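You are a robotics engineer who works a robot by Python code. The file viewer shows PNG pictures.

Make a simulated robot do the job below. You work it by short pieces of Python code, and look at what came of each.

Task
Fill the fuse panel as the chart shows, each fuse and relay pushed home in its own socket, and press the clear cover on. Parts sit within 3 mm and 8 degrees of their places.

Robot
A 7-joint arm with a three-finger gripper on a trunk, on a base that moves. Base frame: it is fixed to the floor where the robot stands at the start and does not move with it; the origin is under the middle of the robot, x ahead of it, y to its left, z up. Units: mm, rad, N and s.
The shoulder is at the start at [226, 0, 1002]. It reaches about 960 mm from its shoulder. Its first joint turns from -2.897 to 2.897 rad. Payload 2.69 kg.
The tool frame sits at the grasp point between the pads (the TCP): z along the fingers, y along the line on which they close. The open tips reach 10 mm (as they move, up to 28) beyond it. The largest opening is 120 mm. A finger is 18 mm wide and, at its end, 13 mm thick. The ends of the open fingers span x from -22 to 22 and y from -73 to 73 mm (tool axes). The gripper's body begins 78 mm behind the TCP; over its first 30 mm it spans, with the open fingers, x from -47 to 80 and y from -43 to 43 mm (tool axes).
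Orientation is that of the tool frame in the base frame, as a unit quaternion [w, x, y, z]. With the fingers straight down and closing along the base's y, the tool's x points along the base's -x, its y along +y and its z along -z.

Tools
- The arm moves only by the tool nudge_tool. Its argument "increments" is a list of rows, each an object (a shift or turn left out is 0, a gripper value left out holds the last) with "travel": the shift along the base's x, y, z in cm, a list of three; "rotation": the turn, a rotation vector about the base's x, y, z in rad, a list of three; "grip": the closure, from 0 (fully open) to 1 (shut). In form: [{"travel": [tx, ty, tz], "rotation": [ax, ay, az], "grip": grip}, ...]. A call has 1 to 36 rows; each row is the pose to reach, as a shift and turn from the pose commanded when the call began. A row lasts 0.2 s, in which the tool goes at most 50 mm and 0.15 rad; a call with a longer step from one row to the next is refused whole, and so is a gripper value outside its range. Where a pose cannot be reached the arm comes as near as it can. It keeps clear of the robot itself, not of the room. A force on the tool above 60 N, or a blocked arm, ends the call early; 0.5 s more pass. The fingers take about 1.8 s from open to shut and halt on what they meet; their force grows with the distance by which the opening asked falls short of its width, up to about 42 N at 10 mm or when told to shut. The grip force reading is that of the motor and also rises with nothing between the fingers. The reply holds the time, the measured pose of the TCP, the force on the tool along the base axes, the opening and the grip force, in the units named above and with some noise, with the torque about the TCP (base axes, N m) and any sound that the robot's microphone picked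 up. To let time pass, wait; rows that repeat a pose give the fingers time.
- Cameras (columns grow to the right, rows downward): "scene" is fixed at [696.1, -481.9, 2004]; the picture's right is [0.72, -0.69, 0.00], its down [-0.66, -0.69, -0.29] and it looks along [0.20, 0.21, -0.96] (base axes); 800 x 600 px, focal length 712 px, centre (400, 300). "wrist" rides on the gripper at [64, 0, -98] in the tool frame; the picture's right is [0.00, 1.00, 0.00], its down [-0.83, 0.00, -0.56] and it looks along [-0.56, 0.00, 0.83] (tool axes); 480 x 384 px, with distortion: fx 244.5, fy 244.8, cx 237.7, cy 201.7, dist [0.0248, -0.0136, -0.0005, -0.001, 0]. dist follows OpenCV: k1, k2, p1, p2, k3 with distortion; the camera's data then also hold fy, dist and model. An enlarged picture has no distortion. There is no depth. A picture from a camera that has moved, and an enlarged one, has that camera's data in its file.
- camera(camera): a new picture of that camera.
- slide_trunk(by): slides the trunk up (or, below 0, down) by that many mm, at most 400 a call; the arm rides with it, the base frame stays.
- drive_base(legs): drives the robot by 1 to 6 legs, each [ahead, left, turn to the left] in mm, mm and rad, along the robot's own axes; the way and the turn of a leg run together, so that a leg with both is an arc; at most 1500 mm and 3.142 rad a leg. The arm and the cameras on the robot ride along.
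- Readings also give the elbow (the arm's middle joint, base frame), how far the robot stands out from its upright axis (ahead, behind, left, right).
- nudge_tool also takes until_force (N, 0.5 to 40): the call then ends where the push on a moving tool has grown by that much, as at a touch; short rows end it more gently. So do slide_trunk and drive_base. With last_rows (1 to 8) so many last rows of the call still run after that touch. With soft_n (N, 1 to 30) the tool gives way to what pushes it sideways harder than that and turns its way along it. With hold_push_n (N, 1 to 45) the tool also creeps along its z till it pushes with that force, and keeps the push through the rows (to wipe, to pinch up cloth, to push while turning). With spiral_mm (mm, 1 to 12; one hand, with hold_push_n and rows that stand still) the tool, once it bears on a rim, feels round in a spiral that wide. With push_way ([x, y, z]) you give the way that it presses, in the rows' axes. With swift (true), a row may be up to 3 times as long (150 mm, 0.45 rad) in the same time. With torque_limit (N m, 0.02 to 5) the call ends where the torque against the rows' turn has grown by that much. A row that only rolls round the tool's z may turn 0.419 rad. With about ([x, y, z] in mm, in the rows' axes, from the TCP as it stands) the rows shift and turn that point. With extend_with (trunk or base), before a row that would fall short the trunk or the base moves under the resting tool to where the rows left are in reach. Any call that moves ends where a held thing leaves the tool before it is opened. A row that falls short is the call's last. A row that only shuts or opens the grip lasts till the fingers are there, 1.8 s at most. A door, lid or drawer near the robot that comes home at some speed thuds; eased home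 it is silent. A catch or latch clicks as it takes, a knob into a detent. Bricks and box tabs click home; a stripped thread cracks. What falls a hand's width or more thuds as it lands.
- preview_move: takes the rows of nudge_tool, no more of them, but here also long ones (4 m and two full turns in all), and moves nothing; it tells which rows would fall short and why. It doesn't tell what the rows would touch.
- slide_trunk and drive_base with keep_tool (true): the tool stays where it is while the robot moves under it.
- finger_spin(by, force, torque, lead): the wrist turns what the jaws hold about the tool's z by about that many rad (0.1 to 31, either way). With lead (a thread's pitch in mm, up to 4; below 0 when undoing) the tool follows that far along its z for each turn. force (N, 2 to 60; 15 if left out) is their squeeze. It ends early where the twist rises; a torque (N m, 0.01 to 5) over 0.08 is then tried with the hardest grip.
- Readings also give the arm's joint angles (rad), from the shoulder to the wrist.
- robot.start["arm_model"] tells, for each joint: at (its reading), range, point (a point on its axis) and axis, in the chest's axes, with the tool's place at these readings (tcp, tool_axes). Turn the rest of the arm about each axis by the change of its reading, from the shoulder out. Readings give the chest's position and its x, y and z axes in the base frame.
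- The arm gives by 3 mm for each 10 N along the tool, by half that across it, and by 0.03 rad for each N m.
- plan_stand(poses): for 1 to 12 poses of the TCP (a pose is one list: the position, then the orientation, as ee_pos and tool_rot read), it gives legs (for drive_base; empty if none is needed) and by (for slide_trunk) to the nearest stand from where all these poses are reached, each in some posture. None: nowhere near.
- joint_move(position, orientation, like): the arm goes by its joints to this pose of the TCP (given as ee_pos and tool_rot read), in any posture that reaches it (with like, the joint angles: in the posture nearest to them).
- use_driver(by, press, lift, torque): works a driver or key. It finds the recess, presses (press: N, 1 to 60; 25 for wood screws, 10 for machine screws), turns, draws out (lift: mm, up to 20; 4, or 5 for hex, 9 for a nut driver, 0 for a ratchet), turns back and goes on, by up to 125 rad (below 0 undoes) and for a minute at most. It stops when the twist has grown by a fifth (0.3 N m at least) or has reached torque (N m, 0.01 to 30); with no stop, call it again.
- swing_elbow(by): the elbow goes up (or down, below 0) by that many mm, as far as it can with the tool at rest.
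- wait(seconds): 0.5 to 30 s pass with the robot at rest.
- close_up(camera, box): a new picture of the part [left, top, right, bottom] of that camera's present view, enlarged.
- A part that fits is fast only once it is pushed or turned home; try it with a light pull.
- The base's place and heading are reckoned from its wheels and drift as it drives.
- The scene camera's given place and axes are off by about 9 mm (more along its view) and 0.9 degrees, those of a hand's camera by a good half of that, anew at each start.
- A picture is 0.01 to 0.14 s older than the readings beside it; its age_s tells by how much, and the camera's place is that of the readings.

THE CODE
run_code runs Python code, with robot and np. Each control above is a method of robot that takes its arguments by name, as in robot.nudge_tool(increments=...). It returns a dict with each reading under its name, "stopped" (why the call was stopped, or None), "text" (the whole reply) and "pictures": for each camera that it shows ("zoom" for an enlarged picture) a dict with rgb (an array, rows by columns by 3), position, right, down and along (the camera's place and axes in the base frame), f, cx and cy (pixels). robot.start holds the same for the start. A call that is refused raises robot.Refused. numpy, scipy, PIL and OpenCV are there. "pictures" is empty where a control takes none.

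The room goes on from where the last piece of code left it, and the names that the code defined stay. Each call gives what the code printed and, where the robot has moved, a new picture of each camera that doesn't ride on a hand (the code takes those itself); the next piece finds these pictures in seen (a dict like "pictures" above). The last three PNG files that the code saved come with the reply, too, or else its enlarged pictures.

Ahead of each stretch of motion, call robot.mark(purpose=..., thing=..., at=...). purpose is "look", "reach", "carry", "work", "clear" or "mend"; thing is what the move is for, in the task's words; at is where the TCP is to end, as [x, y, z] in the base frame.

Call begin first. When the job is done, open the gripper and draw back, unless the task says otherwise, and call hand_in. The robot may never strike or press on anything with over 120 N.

Request:
begin()

```text
The code runs in /workdir/runs/start0.
time: 0.0
ee_pos: [425.7, -244.6, 1001.3]
tool_rot: [0.0, 0.0, 1.0, 0.0]
ft_force: [-0.1, -0.3, 0.2]
wrist_torque: [0.01, -0.02, -0.03]
grip_width: 120.1
finger_force: 0.0
joint angles: [-0.38, 1.976, 1.04, 2.19, 0.93, 1.721, 1.171]
elbow: [534.9, 90.2, 1159.2]
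trunk travel left (down, up): [-579.0, 34.0]
robot x, y, heading: [1.0, 1.2, -0.001]
stands out: [615.0, 306.0, 306.0, 325.0]
chest position: [126.0, -0.4, 1002.4]
chest axes: [[1.0, 0.0, 0.0], [0.0, 1.0, 0.0], [0.0, 0.0, 1.0]]
at 0 s; pictures: scene
```

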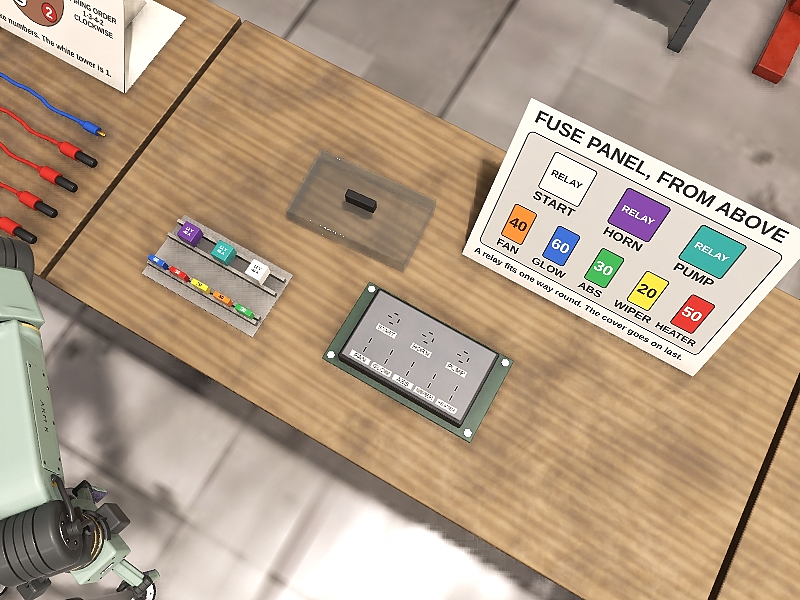

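```python
print(robot.start.keys())
print(robot.start['arm_model'])
print({k:(v if k!='rgb' else v.shape) for k,v in robot.start['pictures']['scene'].items()})
from PIL import Image
def save(p,name,scale=1):
    im=Image.fromarray(p['rgb'] if isinstance(p,dict) else p)
    if scale!=1: im=im.resize((int(im.width*scale),int(im.height*scale)),Image.LANCZOS)
    im.save(name)
zt=robot.close_up(camera='scene',box=[135,205,305,340])
zp=robot.close_up(camera='scene',box=[315,275,525,445])
zc=robot.close_up(camera='scene',box=[275,140,455,280])
print({k:(v if k!='rgb' else v.shape) for k,v in zt['pictures']['zoom'].items()})
print(zt['text'])
```

```text
dict_keys(['stopped', 'text', 'time', 'ee_pos', 'tool_rot', 'ft_force', 'wrist_torque', 'grip_width', 'finger_force', 'joint angles', 'elbow', 'trunk travel left (down, up)', 'robot x, y, heading', 'stands out', 'chest position', 'chest axes', 'pictures', 'arm_model'])
{'at': [-0.38066, 1.97589, 1.03952, 2.18986, 0.92974, 1.72177, 1.17094], 'range': [[-2.86234, 2.86234], [-1.15192, 2.16421], [-2.56563, 2.56563], [0.03491, 2.56563], [-2.86234, 2.86234], [-2.00713, 2.00713], [-3.00197, 3.00197]], 'point': [[100.0, 0.0, 100.0], [100.0, 0.0, 0.0], [192.2, 36.9, 42.6], [411.9, 92.1, 158.3], [394.8, -20.9, 196.5], [300.6, -243.8, 233.4], [300.6, -243.8, 163.4]], 'axis': [[0.0, 0.0, -1.0], [0.3716, -0.9284, 0.0], [0.8532, 0.3415, 0.3942], [0.5037, -0.344, -0.7924], [-0.3851, -0.9105, 0.1505], [0.921, -0.3896, 0.0], [-0.0001, -0.0001, -1.0]], 'slides': [False, False, False, False, False, False, False], 'tcp': [300.5, -243.8, -2.0], 'tool_axes': [[-1.0, 0.0003, 0.0001], [0.0003, 1.0, -0.0001], [-0.0001, -0.0001, -1.0]]}
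{'position': array([ 696.1, -481.9, 2004. ]), 'right': array([ 0.7238, -0.69  ,  0.    ]), 'down': array([-0.6601, -0.6924, -0.2914]), 'along': array([ 0.2011,  0.2109, -0.9566]), 'f': 712.0, 'cx': 400.0, 'cy': 300.0, 'age_s': 0.028, 'rgb': (600, 800, 3)}
{'position': array([ 696.1, -481.9, 2004. ]), 'right': array([ 0.7238, -0.69  ,  0.    ]), 'down': array([-0.6601, -0.6924, -0.2914]), 'along': array([ 0.2011,  0.2109, -0.9566]), 'f': 3164.3, 'cx': 1200.0, 'cy': 422.2, 'age_s': 0.028, 'rgb': (600, 800, 3)}
4.44 times; it has an f, cx and cy of its own
at 0 s; pictures: 002_zoom.png, 003_zoom.png, 004_zoom.png
```

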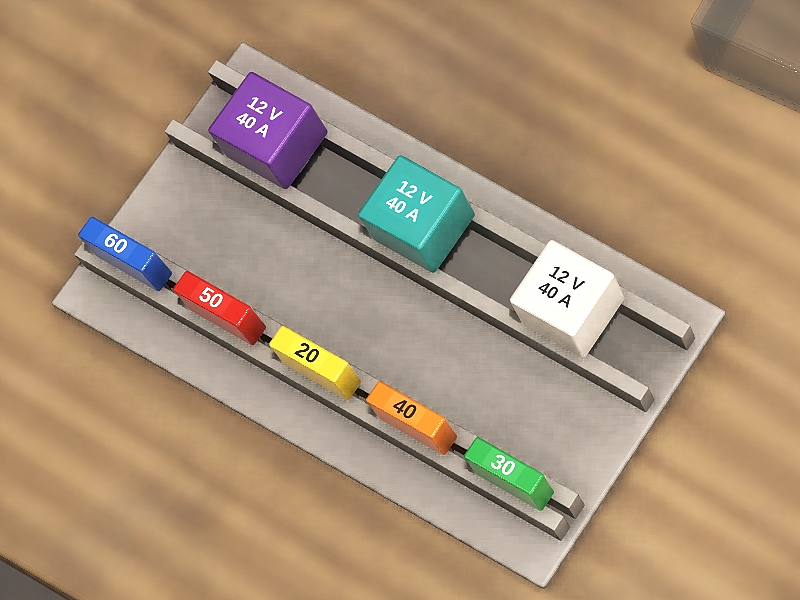

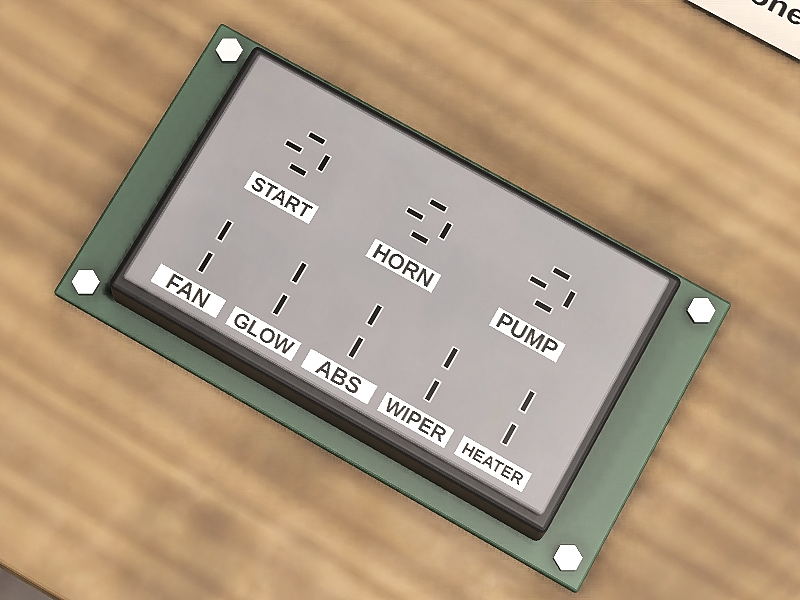

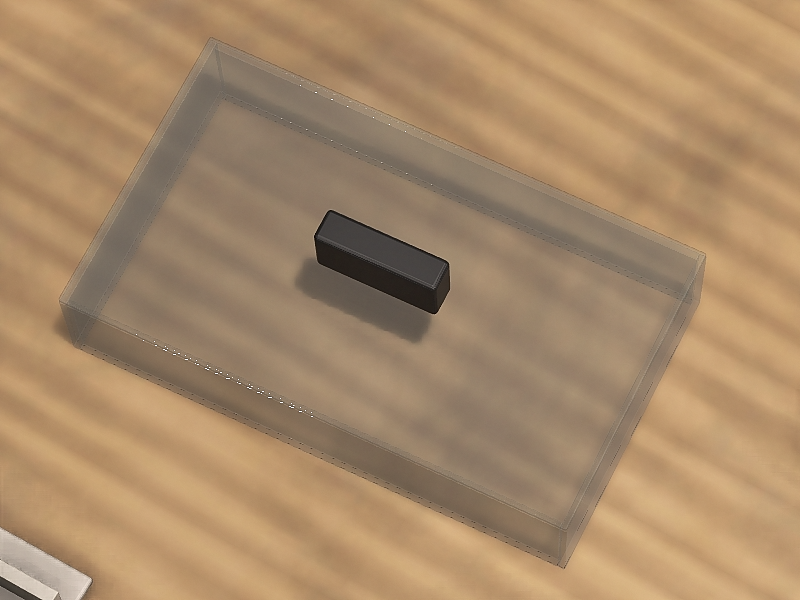

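```python
z1=robot.close_up(camera='scene',box=[455,90,800,385])
z2=robot.close_up(camera='scene',box=[365,295,485,385])
w0=robot.camera(camera='wrist')
print(w0['text'])
print({k:(v if k!='rgb' else v.shape) for k,v in w0['pictures']['wrist'].items()})
save(z1['pictures']['zoom'],'a.png');save(z2['pictures']['zoom'],'b.png');save(w0['pictures']['wrist'],'c.png',2)
```

```text
taken
{'position': array([ 363.3, -242.3, 1099.1]), 'right': array([-0.0041,  1.    , -0.    ]), 'down': array([0.831 , 0.0034, 0.5562]), 'along': array([ 0.5562,  0.0022, -0.831 ]), 'f': 244.5, 'cx': 237.7, 'cy': 201.7, 'fy': 244.8, 'dist': array([ 0.0248, -0.0136, -0.0005, -0.001 ,  0.    ]), 'model': 'radial', 'age_s': 0.014, 'rgb': (384, 480, 3)}
at 0 s; pictures: a.png, b.png, c.png
```

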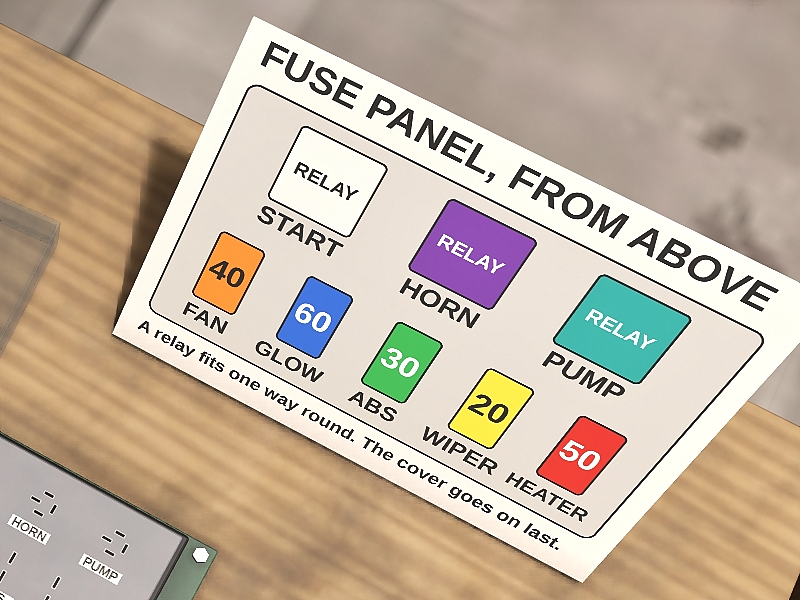

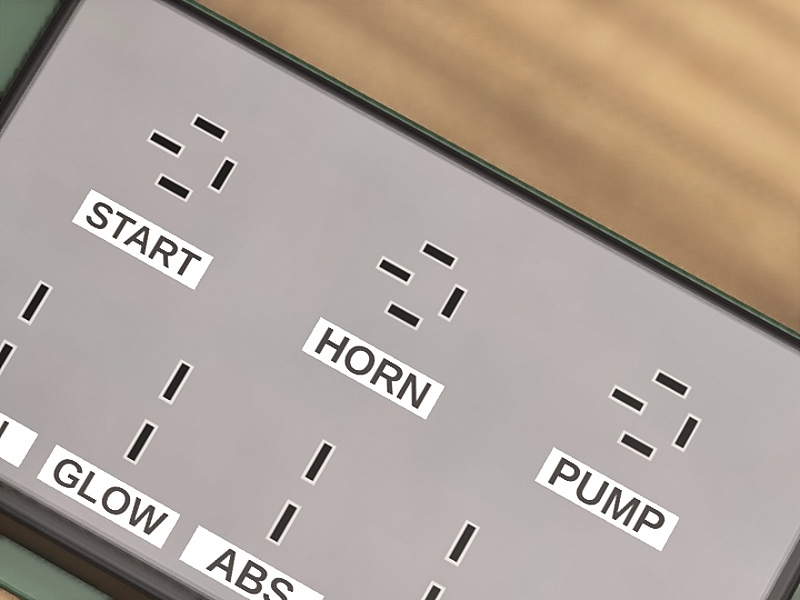

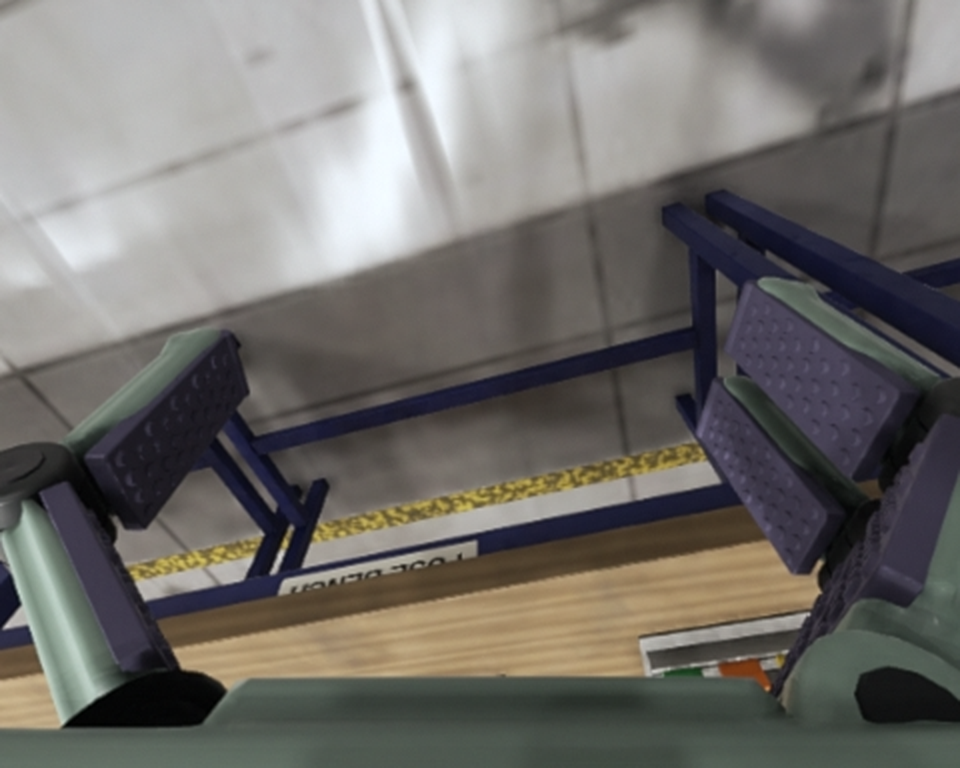

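```python
import cv2
from scipy.spatial.transform import Rotation as Rot
def ray(p,u,v):
    if 'dist' in p and p.get('dist') is not None:
        K=np.array([[p['f'],0,p['cx']],[0,p.get('fy',p['f']),p['cy']],[0,0,1]])
        x,y=cv2.undistortPoints(np.array([[[u,v]]],float),K,np.array(p['dist']))[0,0]
    else:
        x=(u-p['cx'])/p['f'];y=(v-p['cy'])/p.get('fy',p['f'])
    d=np.array(p['along'])+x*np.array(p['right'])+y*np.array(p['down'])
    return np.array(p['position'],float),d/np.linalg.norm(d)
def onz(p,u,v,z):
    o,d=ray(p,u,v);return o+d*(z-o[2])/d[2]
def proj(p,X):
    X=np.atleast_2d(X)-p['position']
    c=np.stack([X@p['right'],X@p['down'],X@p['along']],1)
    if 'dist' in p and p.get('dist') is not None:
        K=np.array([[p['f'],0,p['cx']],[0,p.get('fy',p['f']),p['cy']],[0,0,1]])
        return cv2.projectPoints(c,np.zeros(3),np.zeros(3),K,np.array(p['dist']))[0][:,0]
    return np.stack([p['f']*c[:,0]/c[:,2]+p['cx'],p.get('fy',p['f'])*c[:,1]/c[:,2]+p['cy']],1)
def tri(rs):
    A=np.zeros((3,3));b=np.zeros(3)
    for o,d in rs:
        M=np.eye(3)-np.outer(d,d);A+=M;b+=M@o
    X=np.linalg.solve(A,b)
    return X,[np.linalg.norm((np.eye(3)-np.outer(d,d))@(X-o)) for o,d in rs]
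ZT=zt['pictures']['zoom'];ZP=zp['pictures']['zoom'];ZC=zc['pictures']['zoom'];W0=w0['pictures']['wrist']
print(tri([ray(ZT,545,588),ray(W0,320,318)]))
wz=robot.close_up(camera='wrist',box=[300,280,420,370])
save(wz['pictures']['zoom'],'a.png')
for z in (850,900,950):
    print(z)
    print('tray',[onz(ZT,*q,z).round(1) for q in [(545,588),(53,303),(243,43),(725,314)]])
    print('panel',[onz(ZP,*q,z).round(1) for q in [(578,591),(55,293),(221,25),(731,304)]])
z3=robot.close_up(camera='scene',box=[165,210,285,300]);save(z3['pictures']['zoom'],'b.png')
```

```text
(array([ 715.19627119, -116.90562343,  888.0050655 ]), [np.float64(0.45146170820210757), np.float64(0.4514617082021734)])
850
tray [array([ 715.9, -105. ,  850. ]), array([651.7, 112.5, 850. ]), array([772.9, 147.3, 850. ]), array([836.3, -69.7, 850. ])]
panel [array([ 856. , -477.2,  850. ]), array([ 776.5, -211.4,  850. ]), array([ 922.8, -168.2,  850. ]), array([1001.9, -433.5,  850. ])]
900
tray [array([ 715.1, -121.3,  900. ]), array([653.6,  86.8, 900. ]), array([769.5, 120.1, 900. ]), array([830.2, -87.5, 900. ])]
panel [array([ 849.1, -477.5,  900. ]), array([ 773. , -223.1,  900. ]), array([ 913. , -181.8,  900. ]), array([ 988.6, -435.6,  900. ])]
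950
tray [array([ 714.2, -137.6,  950. ]), array([655.5,  61. , 950. ]), array([766.2,  92.8, 950. ]), array([ 824.2, -105.4,  950. ])]
panel [array([ 842.1, -477.7,  950. ]), array([ 769.5, -234.8,  950. ]), array([ 903.2, -195.3,  950. ]), array([ 975.4, -437.7,  950. ])]
at 0 s; pictures: a.png, b.png
```

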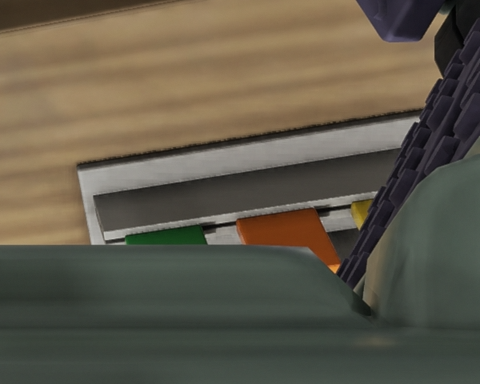

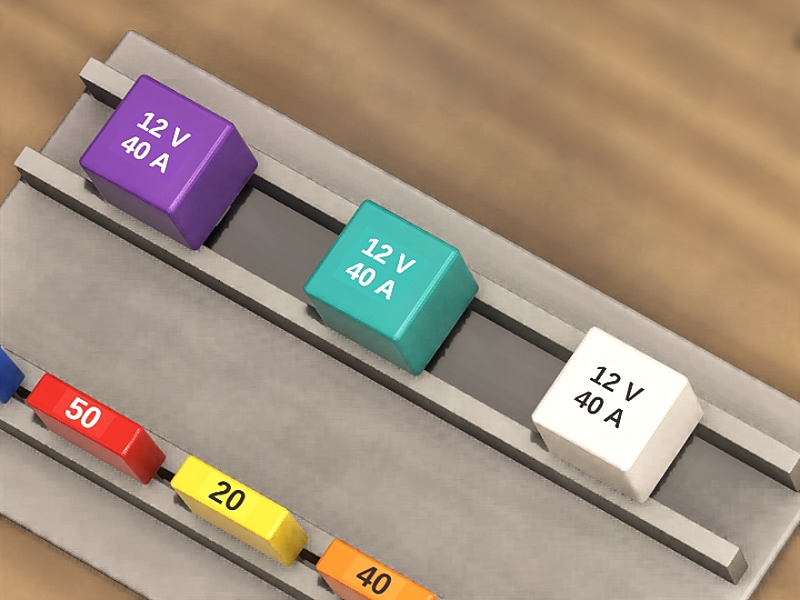

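```python
a=robot.close_up(camera='wrist',box=[20,150,170,270])['pictures']['zoom']
b=robot.close_up(camera='wrist',box=[300,130,480,300])['pictures']['zoom']
save(a,'a.png',2);save(b,'b.png',2)
FA,FB=a,b
S0=robot.start['pictures']['scene']
for nm,q in [('edge1',(38,276)),('edge2',(575,599)),('far1',(243,20)),('chartL',(463,254)),('chartR',(695,377)),('othercard',(125,92))]:
    print(nm,onz(S0,*q,888).round(0))
print({k:(v if k!='rgb' else v.shape) for k,v in a.items()})
```

```text
edge1 [526. 208. 888.]
edge2 [ 801. -740.  888.]
far1 [1095.  360.  888.]
chartL [1062. -250.  888.]
chartR [1181. -651.  888.]
othercard [843. 388. 888.]
{'position': array([ 363.3, -242.3, 1099.1]), 'right': array([-0.0041,  1.    , -0.    ]), 'down': array([0.831 , 0.0034, 0.5562]), 'along': array([ 0.5562,  0.0022, -0.831 ]), 'f': 786.4, 'cx': 693.7, 'cy': 165.3, 'age_s': 0.014, 'rgb': (384, 480, 3)}
at 0 s; pictures: a.png, b.png
```

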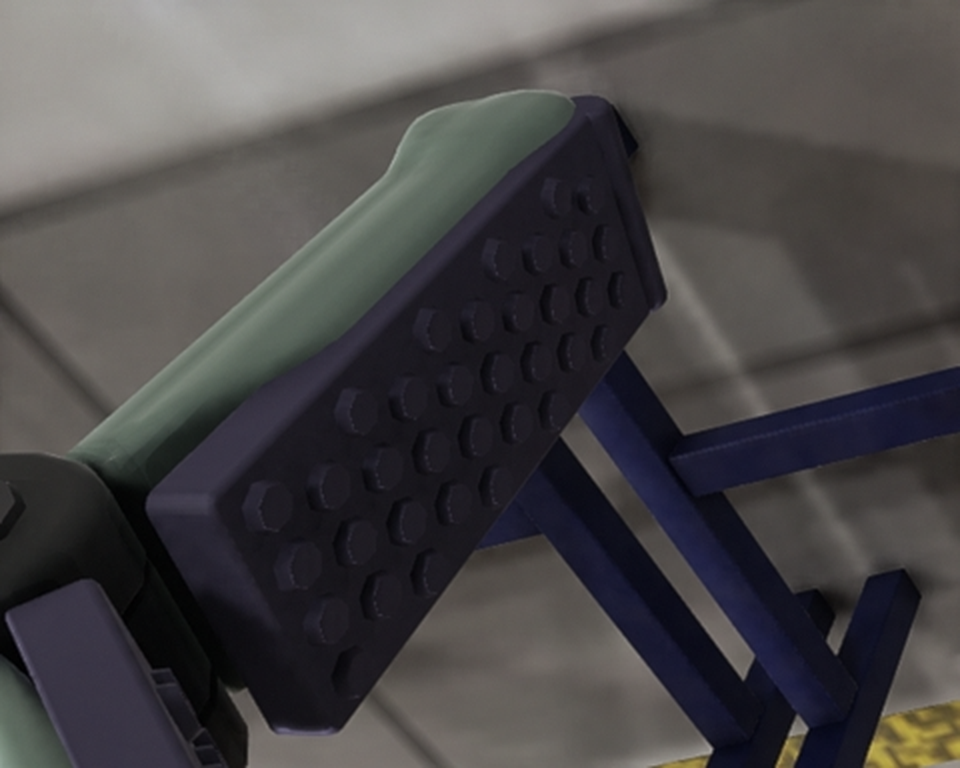

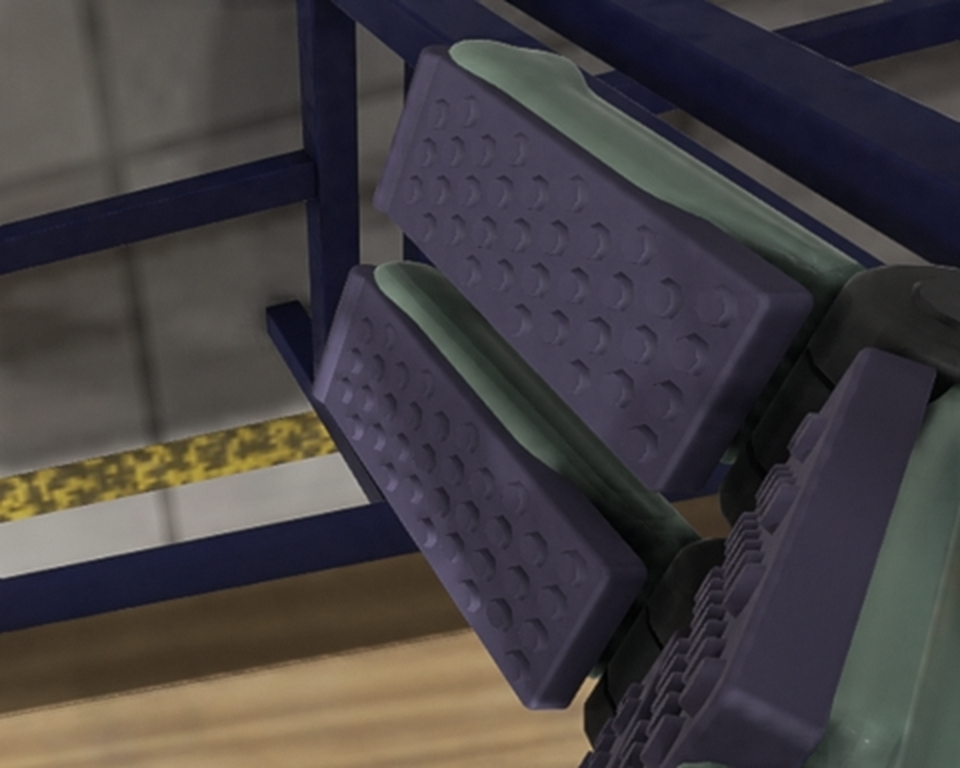

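```python
def Rq(q): return Rot.from_quat([q[1],q[2],q[3],q[0]]).as_matrix()
def qR(R):
    x,y,z,w=Rot.from_matrix(R).as_quat();return [w,x,y,z]
print(w0.keys())
st=robot.start
R0=Rq(st['tool_rot']);P0=np.array(st['ee_pos'])
print(R0.T@(W0['position']-P0),R0.T@W0['right'],R0.T@W0['down'],R0.T@W0['along'])
CP=np.array([64,0,-98.]);CR=np.array([0,1,0.]);CA=np.array([-0.5562,0,0.831]);CD=np.array([-0.831,0,-0.5562])
def toolcam(p):
    q=dict(p);q.update(position=CP,right=CR,down=CD,along=CA);return q
def ony(p,u,v,y):
    o,d=ray(p,u,v);return o+d*(y-o[1])/d[1]
for q in [(608,105),(665,305),(215,500),(340,728)]: print(ony(toolcam(FA),q[0]/2,q[1]/2,-60).round(1))
for q in [(424,50),(374,205),(768,295),(655,490),(354,268),(314,398),(610,568),(530,706)]: print(ony(toolcam(FB),q[0]/2,q[1]/2,60).round(1))
ang=np.radians(16.2);U=np.array([np.cos(ang),np.sin(ang),0]);V=np.array([-np.sin(ang),np.cos(ang),0])
def uv(X): return np.array([X@U,X@V,X[2]]).round(1)
print('edge',uv(onz(S0,38,276,888)),uv(onz(S0,575,599,888)))
for nm,q in [('b',(116,243)),('r',(210,297)),('y',(307,353)),('o',(404,409)),('g',(503,466))]: print(nm,uv(onz(ZT,*q,925)))
for nm,q in [('pur',(260,115)),('teal',(408,200)),('w',(561,287))]: print(nm,uv(onz(ZT,*q,930)))
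for nm,q in [('fan',(215,246)),('glow',(290,288)),('abs',(365,331)),('wip',(441,374)),('heat',(518,417)),('start',(307,154)),('horn',(428,221)),('pump',(552,290))]: print(nm,uv(onz(ZP,*q,915)))
print('cover',[uv(onz(ZC,*q,935)) for q in [(211,38),(705,255),(567,531),(60,302)]],uv(onz(ZC,381,249,950)))
```

```text
dict_keys(['stopped', 'text', 'taken', 'pictures'])
[ 62.4   2.3 -97.8] [0.0041 1.     0.    ] [-0.831   0.0034 -0.5562] [-0.5562  0.0022  0.831 ]
[ 11.1 -60.   12.3]
[ -6.9 -60.   11.7]
[ 12.  -60.  -35.9]
[ -5.  -60.  -35.8]
[25.7 60.   7.6]
[ 8.5 60.   7.8]
[ 26.7  60.  -39. ]
[ 10.1  60.  -38.8]
[ 0.6 60.   7.8]
[-17.4  60.    7.6]
[  2.2  60.  -38.8]
[-14.3  60.  -38.6]
edge [562.7  52.8 888. ] [ 563.1 -934.1  888. ]
b [ 679.4 -117.7  925. ]
r [ 679.5 -159.3  925. ]
y [ 679.6 -201.7  925. ]
o [ 679.7 -243.7  925. ]
g [ 679.8 -286.1  925. ]
pur [ 745.7 -136.4  930. ]
teal [ 745.4 -202.   930. ]
w [ 745.4 -268.5  930. ]
fan [ 731.9 -483.2  915. ]
glow [ 732.2 -521.6  915. ]
abs [ 732.1 -560.   915. ]
wip [ 732.3 -598.3  915. ]
heat [ 732.7 -636.6  915. ]
start [ 789.1 -497.1  915. ]
horn [ 789.4 -559.4  915. ]
pump [ 789.7 -622.3  915. ]
cover [array([ 978.1, -245.3,  935. ]), array([ 994.4, -458. ,  935. ]), array([ 870.8, -468.6,  935. ]), array([ 853.9, -255.2,  935. ])] [ 928.6 -353.9  950. ]
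at 0 s; pictures: none, as the robot has not moved
```

```python
print(st['tool_rot'],st['ee_pos'])
tgt=110*U-370*V
th=ang
M=np.array([[np.sin(th)/th,-(1-np.cos(th))/th],[(1-np.cos(th))/th,np.sin(th)/th]])
leg=np.linalg.solve(M,tgt[:2]);print(tgt,leg)
robot.mark(purpose='reach',thing='stand at the bench for the fuse tray and panel',at=list((535*U-615*V+[0,0,1001]).round(0)))
r=robot.drive_base(legs=[[float(leg[0]),float(leg[1]),float(th)]])
print(r['text'])
W1=robot.camera(camera='wrist')['pictures']['wrist'];save(W1,'a.png',2)
R1=Rq(r['tool_rot']);P1=np.array(r['ee_pos'])
print(R1.T@(W1['position']-P1),R1.T@W1['right'],R1.T@W1['down'],R1.T@W1['along'])
```

```text
[0.0, 0.0, 1.0, 0.0] [425.7, -244.6, 1001.3]
[ 208.85901466 -324.61964204    0.        ] [ 161.57372129 -351.98089213]
time: 3.4
ee_pos: [687.3, -437.4, 1000.5]
tool_rot: [0.0, -0.146, 0.989, 0.0]
ft_force: [0.7, -0.5, -0.4]
wrist_torque: [0.01, 0.01, 0.01]
grip_width: 120.1
finger_force: 0.1
joint angles: [-0.38, 1.976, 1.04, 2.19, 0.93, 1.723, 1.171]
elbow: [696.2, -81.0, 1158.7]
trunk travel left (down, up): [-579.0, 34.0]
robot x, y, heading: [206.2, -329.7, 0.287]
stands out: [615.0, 306.0, 306.0, 325.0]
chest position: [329.3, -290.2, 1002.9]
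chest axes: [[0.9579, 0.2871, -0.0001], [-0.2871, 0.9579, -0.0002], [0.0, 0.0002, 1.0]]
[ 63.13852169   0.8815209  -97.8       ] [0.00297165 1.00001533 0.        ] [-0.83135048  0.00238234 -0.5558    ] [-0.55569613  0.00170391  0.8313    ]
at 3 s; pictures: scene, a.png
```

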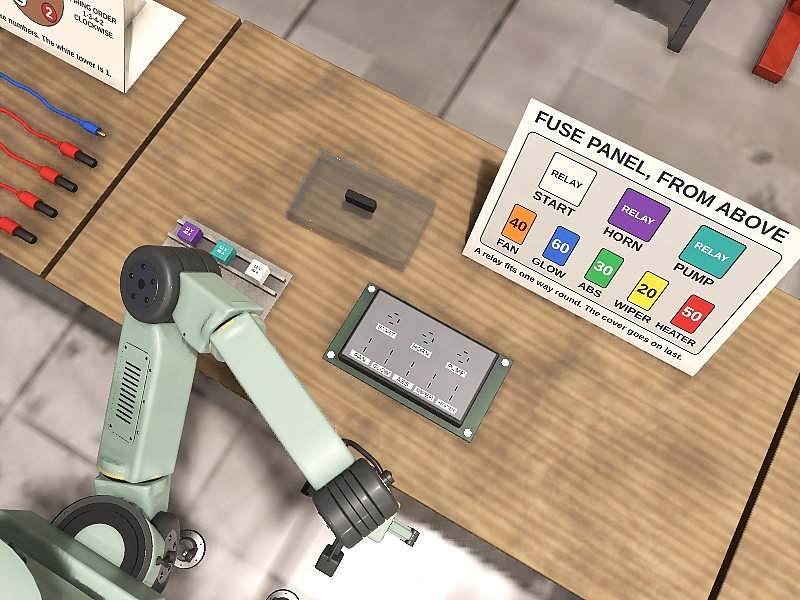

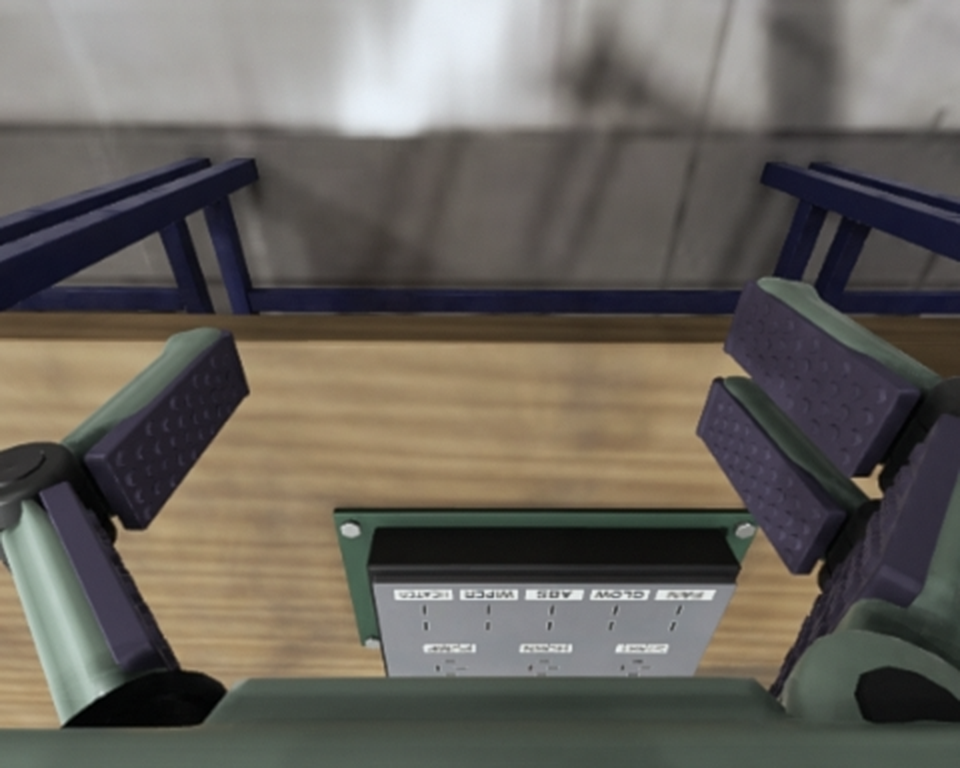

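```python
for i in range(5):
    w=robot.camera(camera='wrist')['pictures']['wrist'];print(w['position'],w['right'],w['down'],w['along'])
A1=robot.close_up(camera='wrist',box=[160,240,280,336])['pictures']['zoom']
A2=robot.close_up(camera='wrist',box=[270,240,390,336])['pictures']['zoom']
print(A1['position'],A1['f'],A1['cx'],A1['cy'])
save(A1,'a.png',2);save(A2,'b.png',2)
```

```text
[ 626.6 -454.8 1098.3] [-0.2918  0.9565  0.    ] [0.7952 0.2425 0.5558] [ 0.5315  0.1622 -0.8313]
[ 626.6 -454.8 1098.3] [-0.2918  0.9565  0.    ] [0.7952 0.2425 0.5558] [ 0.5315  0.1622 -0.8313]
[ 626.6 -454.8 1098.3] [-0.2918  0.9565  0.    ] [0.7952 0.2425 0.5558] [ 0.5315  0.1622 -0.8313]
[ 626.6 -454.8 1098.3] [-0.2918  0.9565  0.    ] [0.7952 0.2425 0.5558] [ 0.5315  0.1622 -0.8313]
[ 626.6 -454.8 1098.3] [-0.2918  0.9565  0.    ] [0.7952 0.2425 0.5558] [ 0.5315  0.1622 -0.8313]
[ 626.6 -454.8 1098.3] 981.0 310.3 -152.1
at 3 s; pictures: a.png, b.png
```

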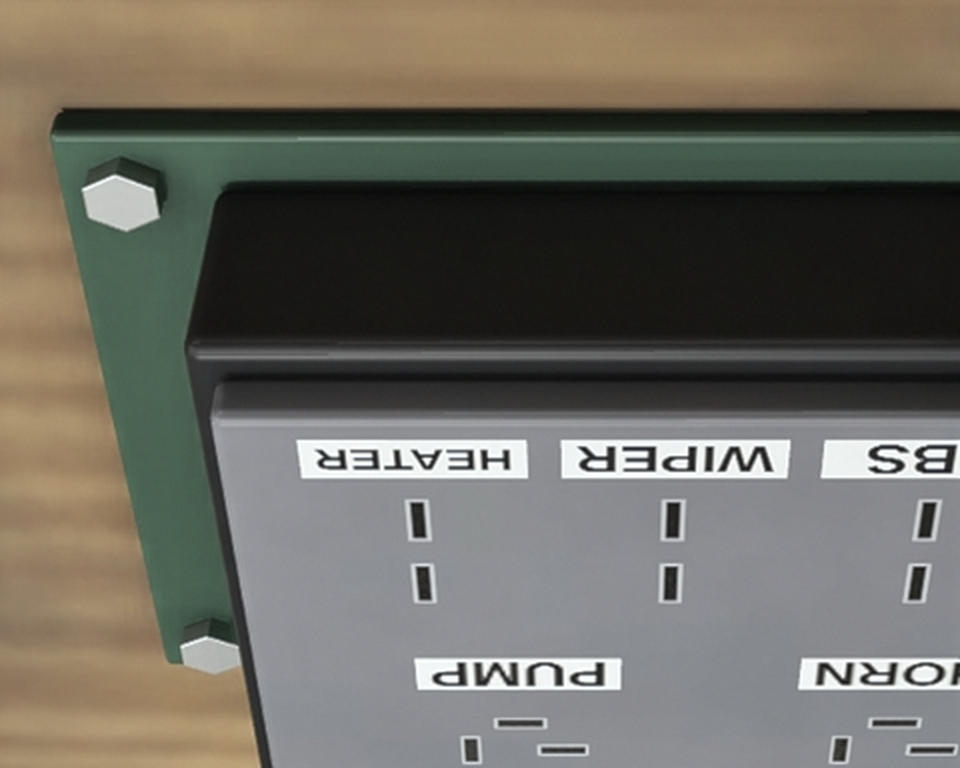

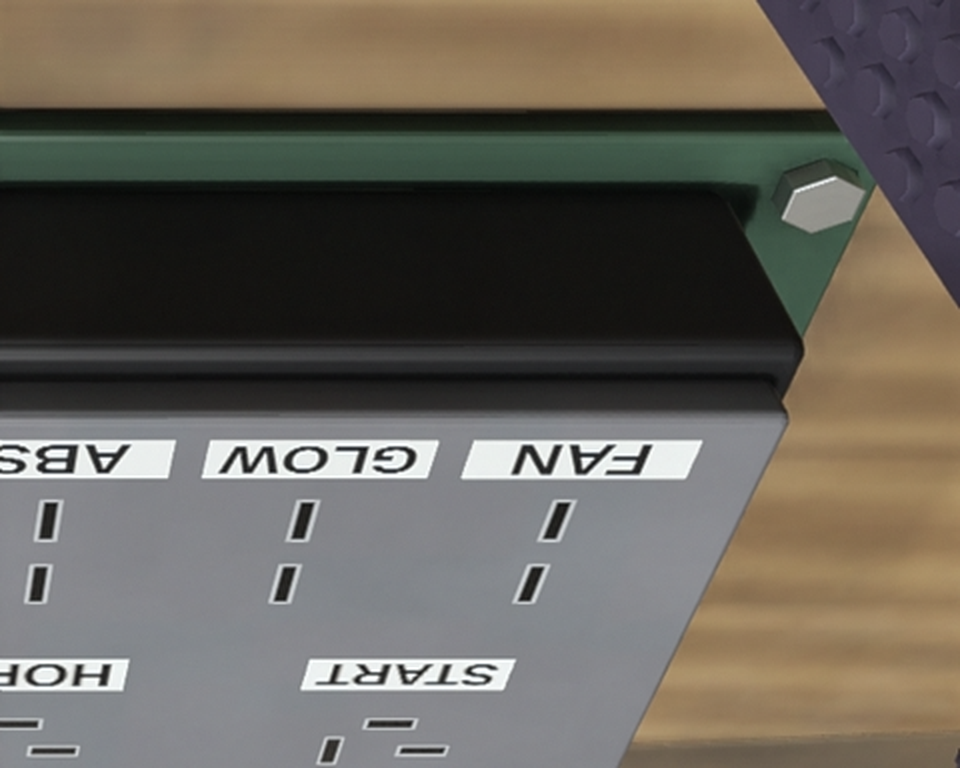

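```python
ZS=z2['pictures']['zoom']
pairs=[('heat near',(A1,418,520),(509.5,434)),('heat far',(A1,424,583),(527,401)),('wip near',(A1,673,520),(433,390.5)),('abs near',(A2,48,521),(356.5,347)),('fan near',(A2,557,521),(206,261.5)),('fan far',(A2,531,584),(225,230)),('bolt nr',(A1,121,203),(567.5,557.5)),('bolt nl',(A2,821,204),(85.5,282)),('bolt fr',(A1,211,654),(701,310)),('plate nr',(A1,51,137),(578,590))]
for nm,(p,u,v),q in pairs:
    X,e=tri([ray(p,u/2,v/2),ray(ZP,*q)]);print(nm,uv(X),np.round(e,1))
def tcp_from_cam(p):
    Rc=np.stack([p['right'],p['down'],p['along']],1);Rt=np.stack([CR,CD,CA],1)
    R=Rot.from_matrix(Rc@Rt.T).as_matrix();return np.array(p['position'])-R@CP,R
print(tcp_from_cam(W0),tcp_from_cam(W1))
for z in (890,900,910): print(uv(onz(W1,200/2,340/2,z)),uv(onz(W1,700/2,342/2,z)))
```

```text
heat near [ 720.7 -636.8  936. ] [0.5 0.5]
heat far [ 737.  -636.6  935.3] [0.4 0.4]
wip near [ 720.5 -600.5  935.9] [0.5 0.5]
abs near [ 720.7 -563.9  935.5] [1.8 1.8]
fan near [ 722.1 -490.   933.4] [3.9 3.9]
fan far [ 738.4 -489.7  932.8] [3.8 3.8]
bolt nr [ 692.5 -682.5  904.2] [2.1 2.1]
bolt nl [ 694.4 -443.7  898.5] [5.8 5.8]
bolt fr [ 819.4 -682.7  898.1] [1.1 1.1]
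plate nr [ 683.5 -692.7  899.9] [2.6 2.6]
(array([ 427.29946867, -242.04230361, 1001.09999182]), array([[-9.99991699e-01, -4.07465030e-03, -4.03168133e-10],
       [-4.07465030e-03,  9.99991698e-01, -3.14411376e-05],
       [ 1.28514806e-07, -3.14408749e-05, -1.00000000e+00]])) (array([ 687.7617169 , -436.13808114, 1000.26440865]), array([[-9.56487380e-01, -2.91773190e-01, -5.45667525e-04],
       [-2.91773170e-01,  9.56487534e-01, -1.17999933e-04],
       [ 5.56353402e-04,  4.63456962e-05, -9.99999844e-01]]))
[ 580.2 -739.   890. ] [ 577.9 -504.3  890. ]
[ 575.1 -732.9  900. ] [ 573.  -509.5  900. ]
[ 570.1 -726.8  910. ] [ 568.  -514.6  910. ]
at 3 s; pictures: none, as the robot has not moved
```

```python
from scipy.interpolate import PchipInterpolator
Z=np.array([0,0,1.])
def B(u,v,z): return u*U+v*V+z*Z
RD=np.array([[-1,0,0],[0,1,0],[0,0,-1.]])
def Ryaw(deg): return Rot.from_euler('z',deg,degrees=True).as_matrix()@RD
def yaw_of(R): return np.degrees(np.arctan2(-R[0,1],R[1,1]))
def wcam(): return robot.camera(camera='wrist')['pictures']['wrist']
def zoom(box,cam='wrist'): return robot.close_up(camera=cam,box=[int(x) for x in box])['pictures']['zoom']
def now(): return tcp_from_cam(wcam())
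def state():
    P,R=now();print('uvz',np.array([P@U,P@V,P[2]]).round(2),'yaw %.2f'%yaw_of(R),'toolz',(R[:,2]@np.stack([U,V,Z],1)).round(4));return P,R
GRIP=[0.0]
def plan(pts,Rend=None,grip=None,vmax=40,wmax=0.135,rot_span=(0,1),grip_span=(0,1),start=None,nmin=2):
    P,R=start if start is not None else now()
    pts=[P]+[np.array(p,float) for p in pts]
    s=np.r_[0,np.cumsum([max(np.linalg.norm(b-a),1e-3)**0.7 for a,b in zip(pts,pts[1:])])];s/=s[-1]
    f=PchipInterpolator(s,np.array(pts)) if len(pts)>2 else (lambda t:P+np.outer(t,pts[1]-P))
    rv=Rot.from_matrix(Rend@R.T).as_rotvec() if Rend is not None else np.zeros(3)
    g0=GRIP[0];g1=g0 if grip is None else grip
    tt=np.linspace(0,1,401);X=f(tt)
    ramp=lambda t,sp:np.clip((t-sp[0])/(sp[1]-sp[0]),0,1)
    a=ramp(tt,rot_span)
    cost=np.maximum(np.linalg.norm(np.diff(X,axis=0),axis=1)/vmax,np.diff(a)*np.linalg.norm(rv)/wmax)+1e-9
    c=np.r_[0,np.cumsum(cost)]
    n=max(nmin,int(np.ceil(c[-1]))+2)
    w=np.ones(n)
    if n>=4: w[0]=w[-1]=0.35;w[1]=w[-2]=0.75
    elif n==3: w[0]=w[-1]=0.6
    tk=np.interp(np.cumsum(w)/w.sum()*c[-1],c,tt)
    return [dict(travel=[float(x) for x in (f(np.array([t]))[0]-P)/10],rotation=[float(x) for x in rv*ramp(t,rot_span)],grip=float(g0+(g1-g0)*ramp(t,grip_span))) for t in tk]
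def brief(r):
    print('t',r['time'],'F',r['ft_force'],'T',r['wrist_torque'],'w',r['grip_width'],'ff',r['finger_force'],'stop',r['stopped'],'q',r['joint angles'],'elb',r['elbow'])
    extra=[l for l in r['text'].split('\n') if not l.startswith(('time','ee_pos','tool_rot','ft_force','wrist_torque','grip_width','finger_force','joint angles','elbow','trunk travel','robot x','stands out','chest'))]
    if extra: print(extra)
def run(rows,**kw):
    r=robot.nudge_tool(increments=rows,**kw)
    if 'grip' in rows[-1]: GRIP[0]=rows[-1]['grip']
    brief(r);return r
rows=plan([B(680,-385,1000)],Ryaw(106.7),grip=0.78)
print(len(rows),robot.preview_move(increments=rows)['text'])
```

```text
14 every row is in reach
at 3 s; pictures: scene
```

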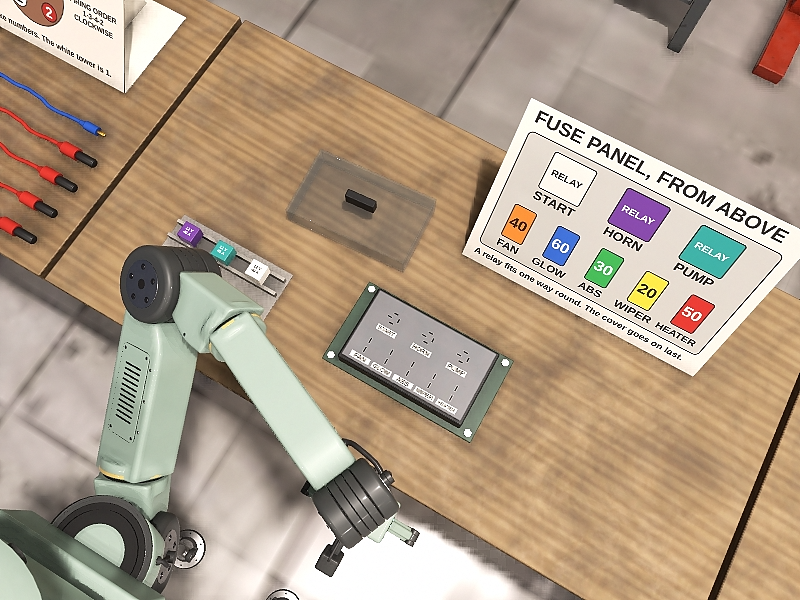

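```python
robot.mark(purpose='reach',thing='green 30 fuse',at=list(B(690,-287,940).round(0)))
r=run(plan([B(685,-385,1000)],Ryaw(106.7),grip=0.25))
state()
W2=wcam();save(W2,'a.png',2)
```

```text
t 6.7 F [-0.3, -1.0, -0.7] T [-0.02, 0.01, 0.0] w 90.7 ff 0.0 stop None q [-1.14, 1.972, 1.103, 2.098, 0.984, 1.733, 0.471] elb [502.1, 55.4, 1157.3]
["joints allow a turn about the tool's z of: [2.618, -0.524]"]
uvz [ 684.97 -385.73 1001.16] yaw 106.63 toolz [ 9.e-04 -6.e-04 -1.e+00]
at 7 s; pictures: scene, a.png
```

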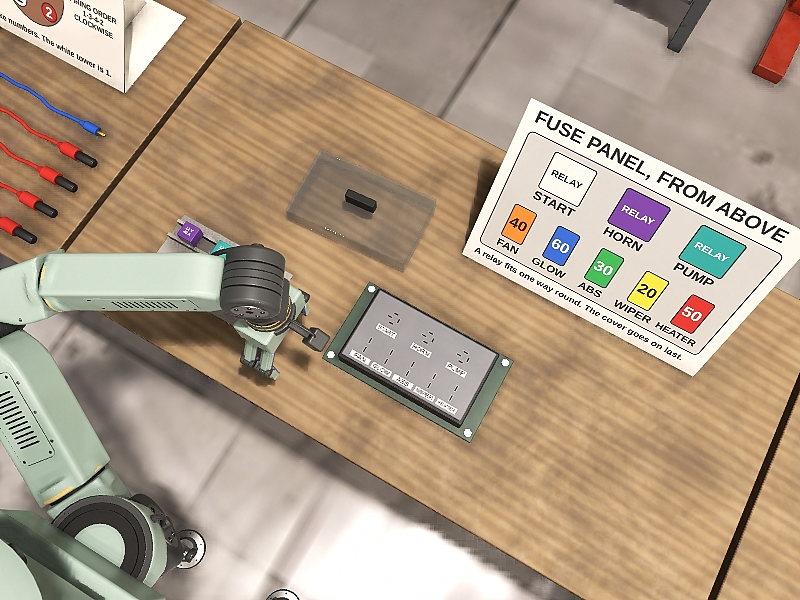

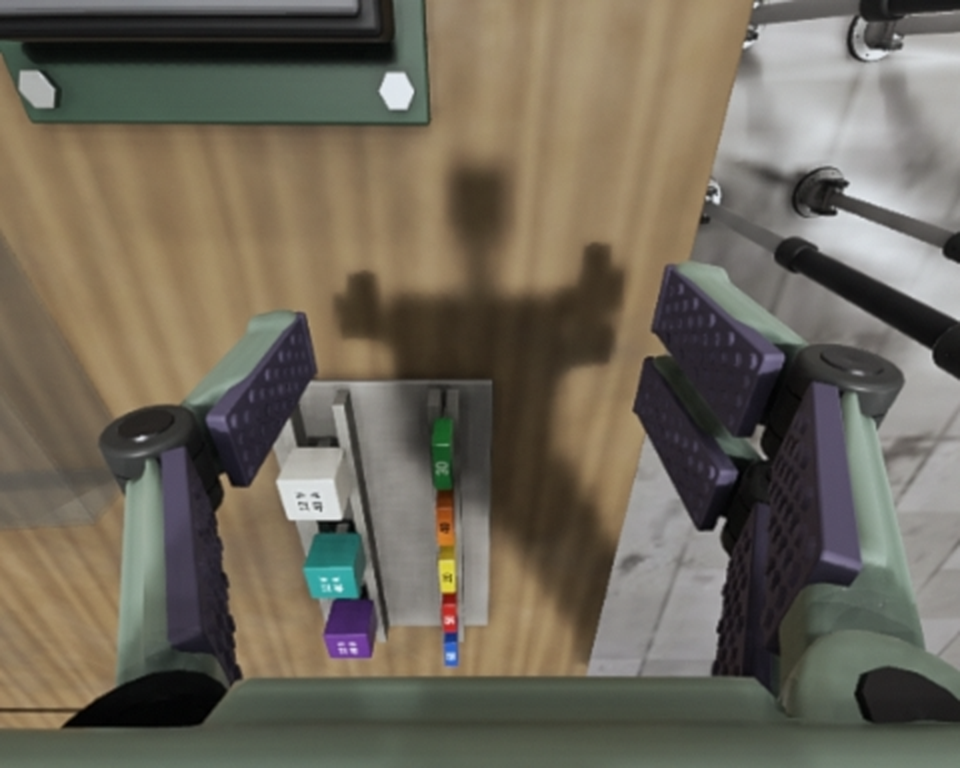

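```python
B1=zoom([125,205,205,269]);B2=zoom([180,185,280,265]);B3=zoom([140,265,240,345])
B4=zoom([0,10,80,74]);B5=zoom([150,10,230,74])
save(B1,'a.png',2);save(B2,'b.png',2);save(B3,'c.png',2)
```

```text
at 7 s; pictures: a.png, b.png, c.png
```

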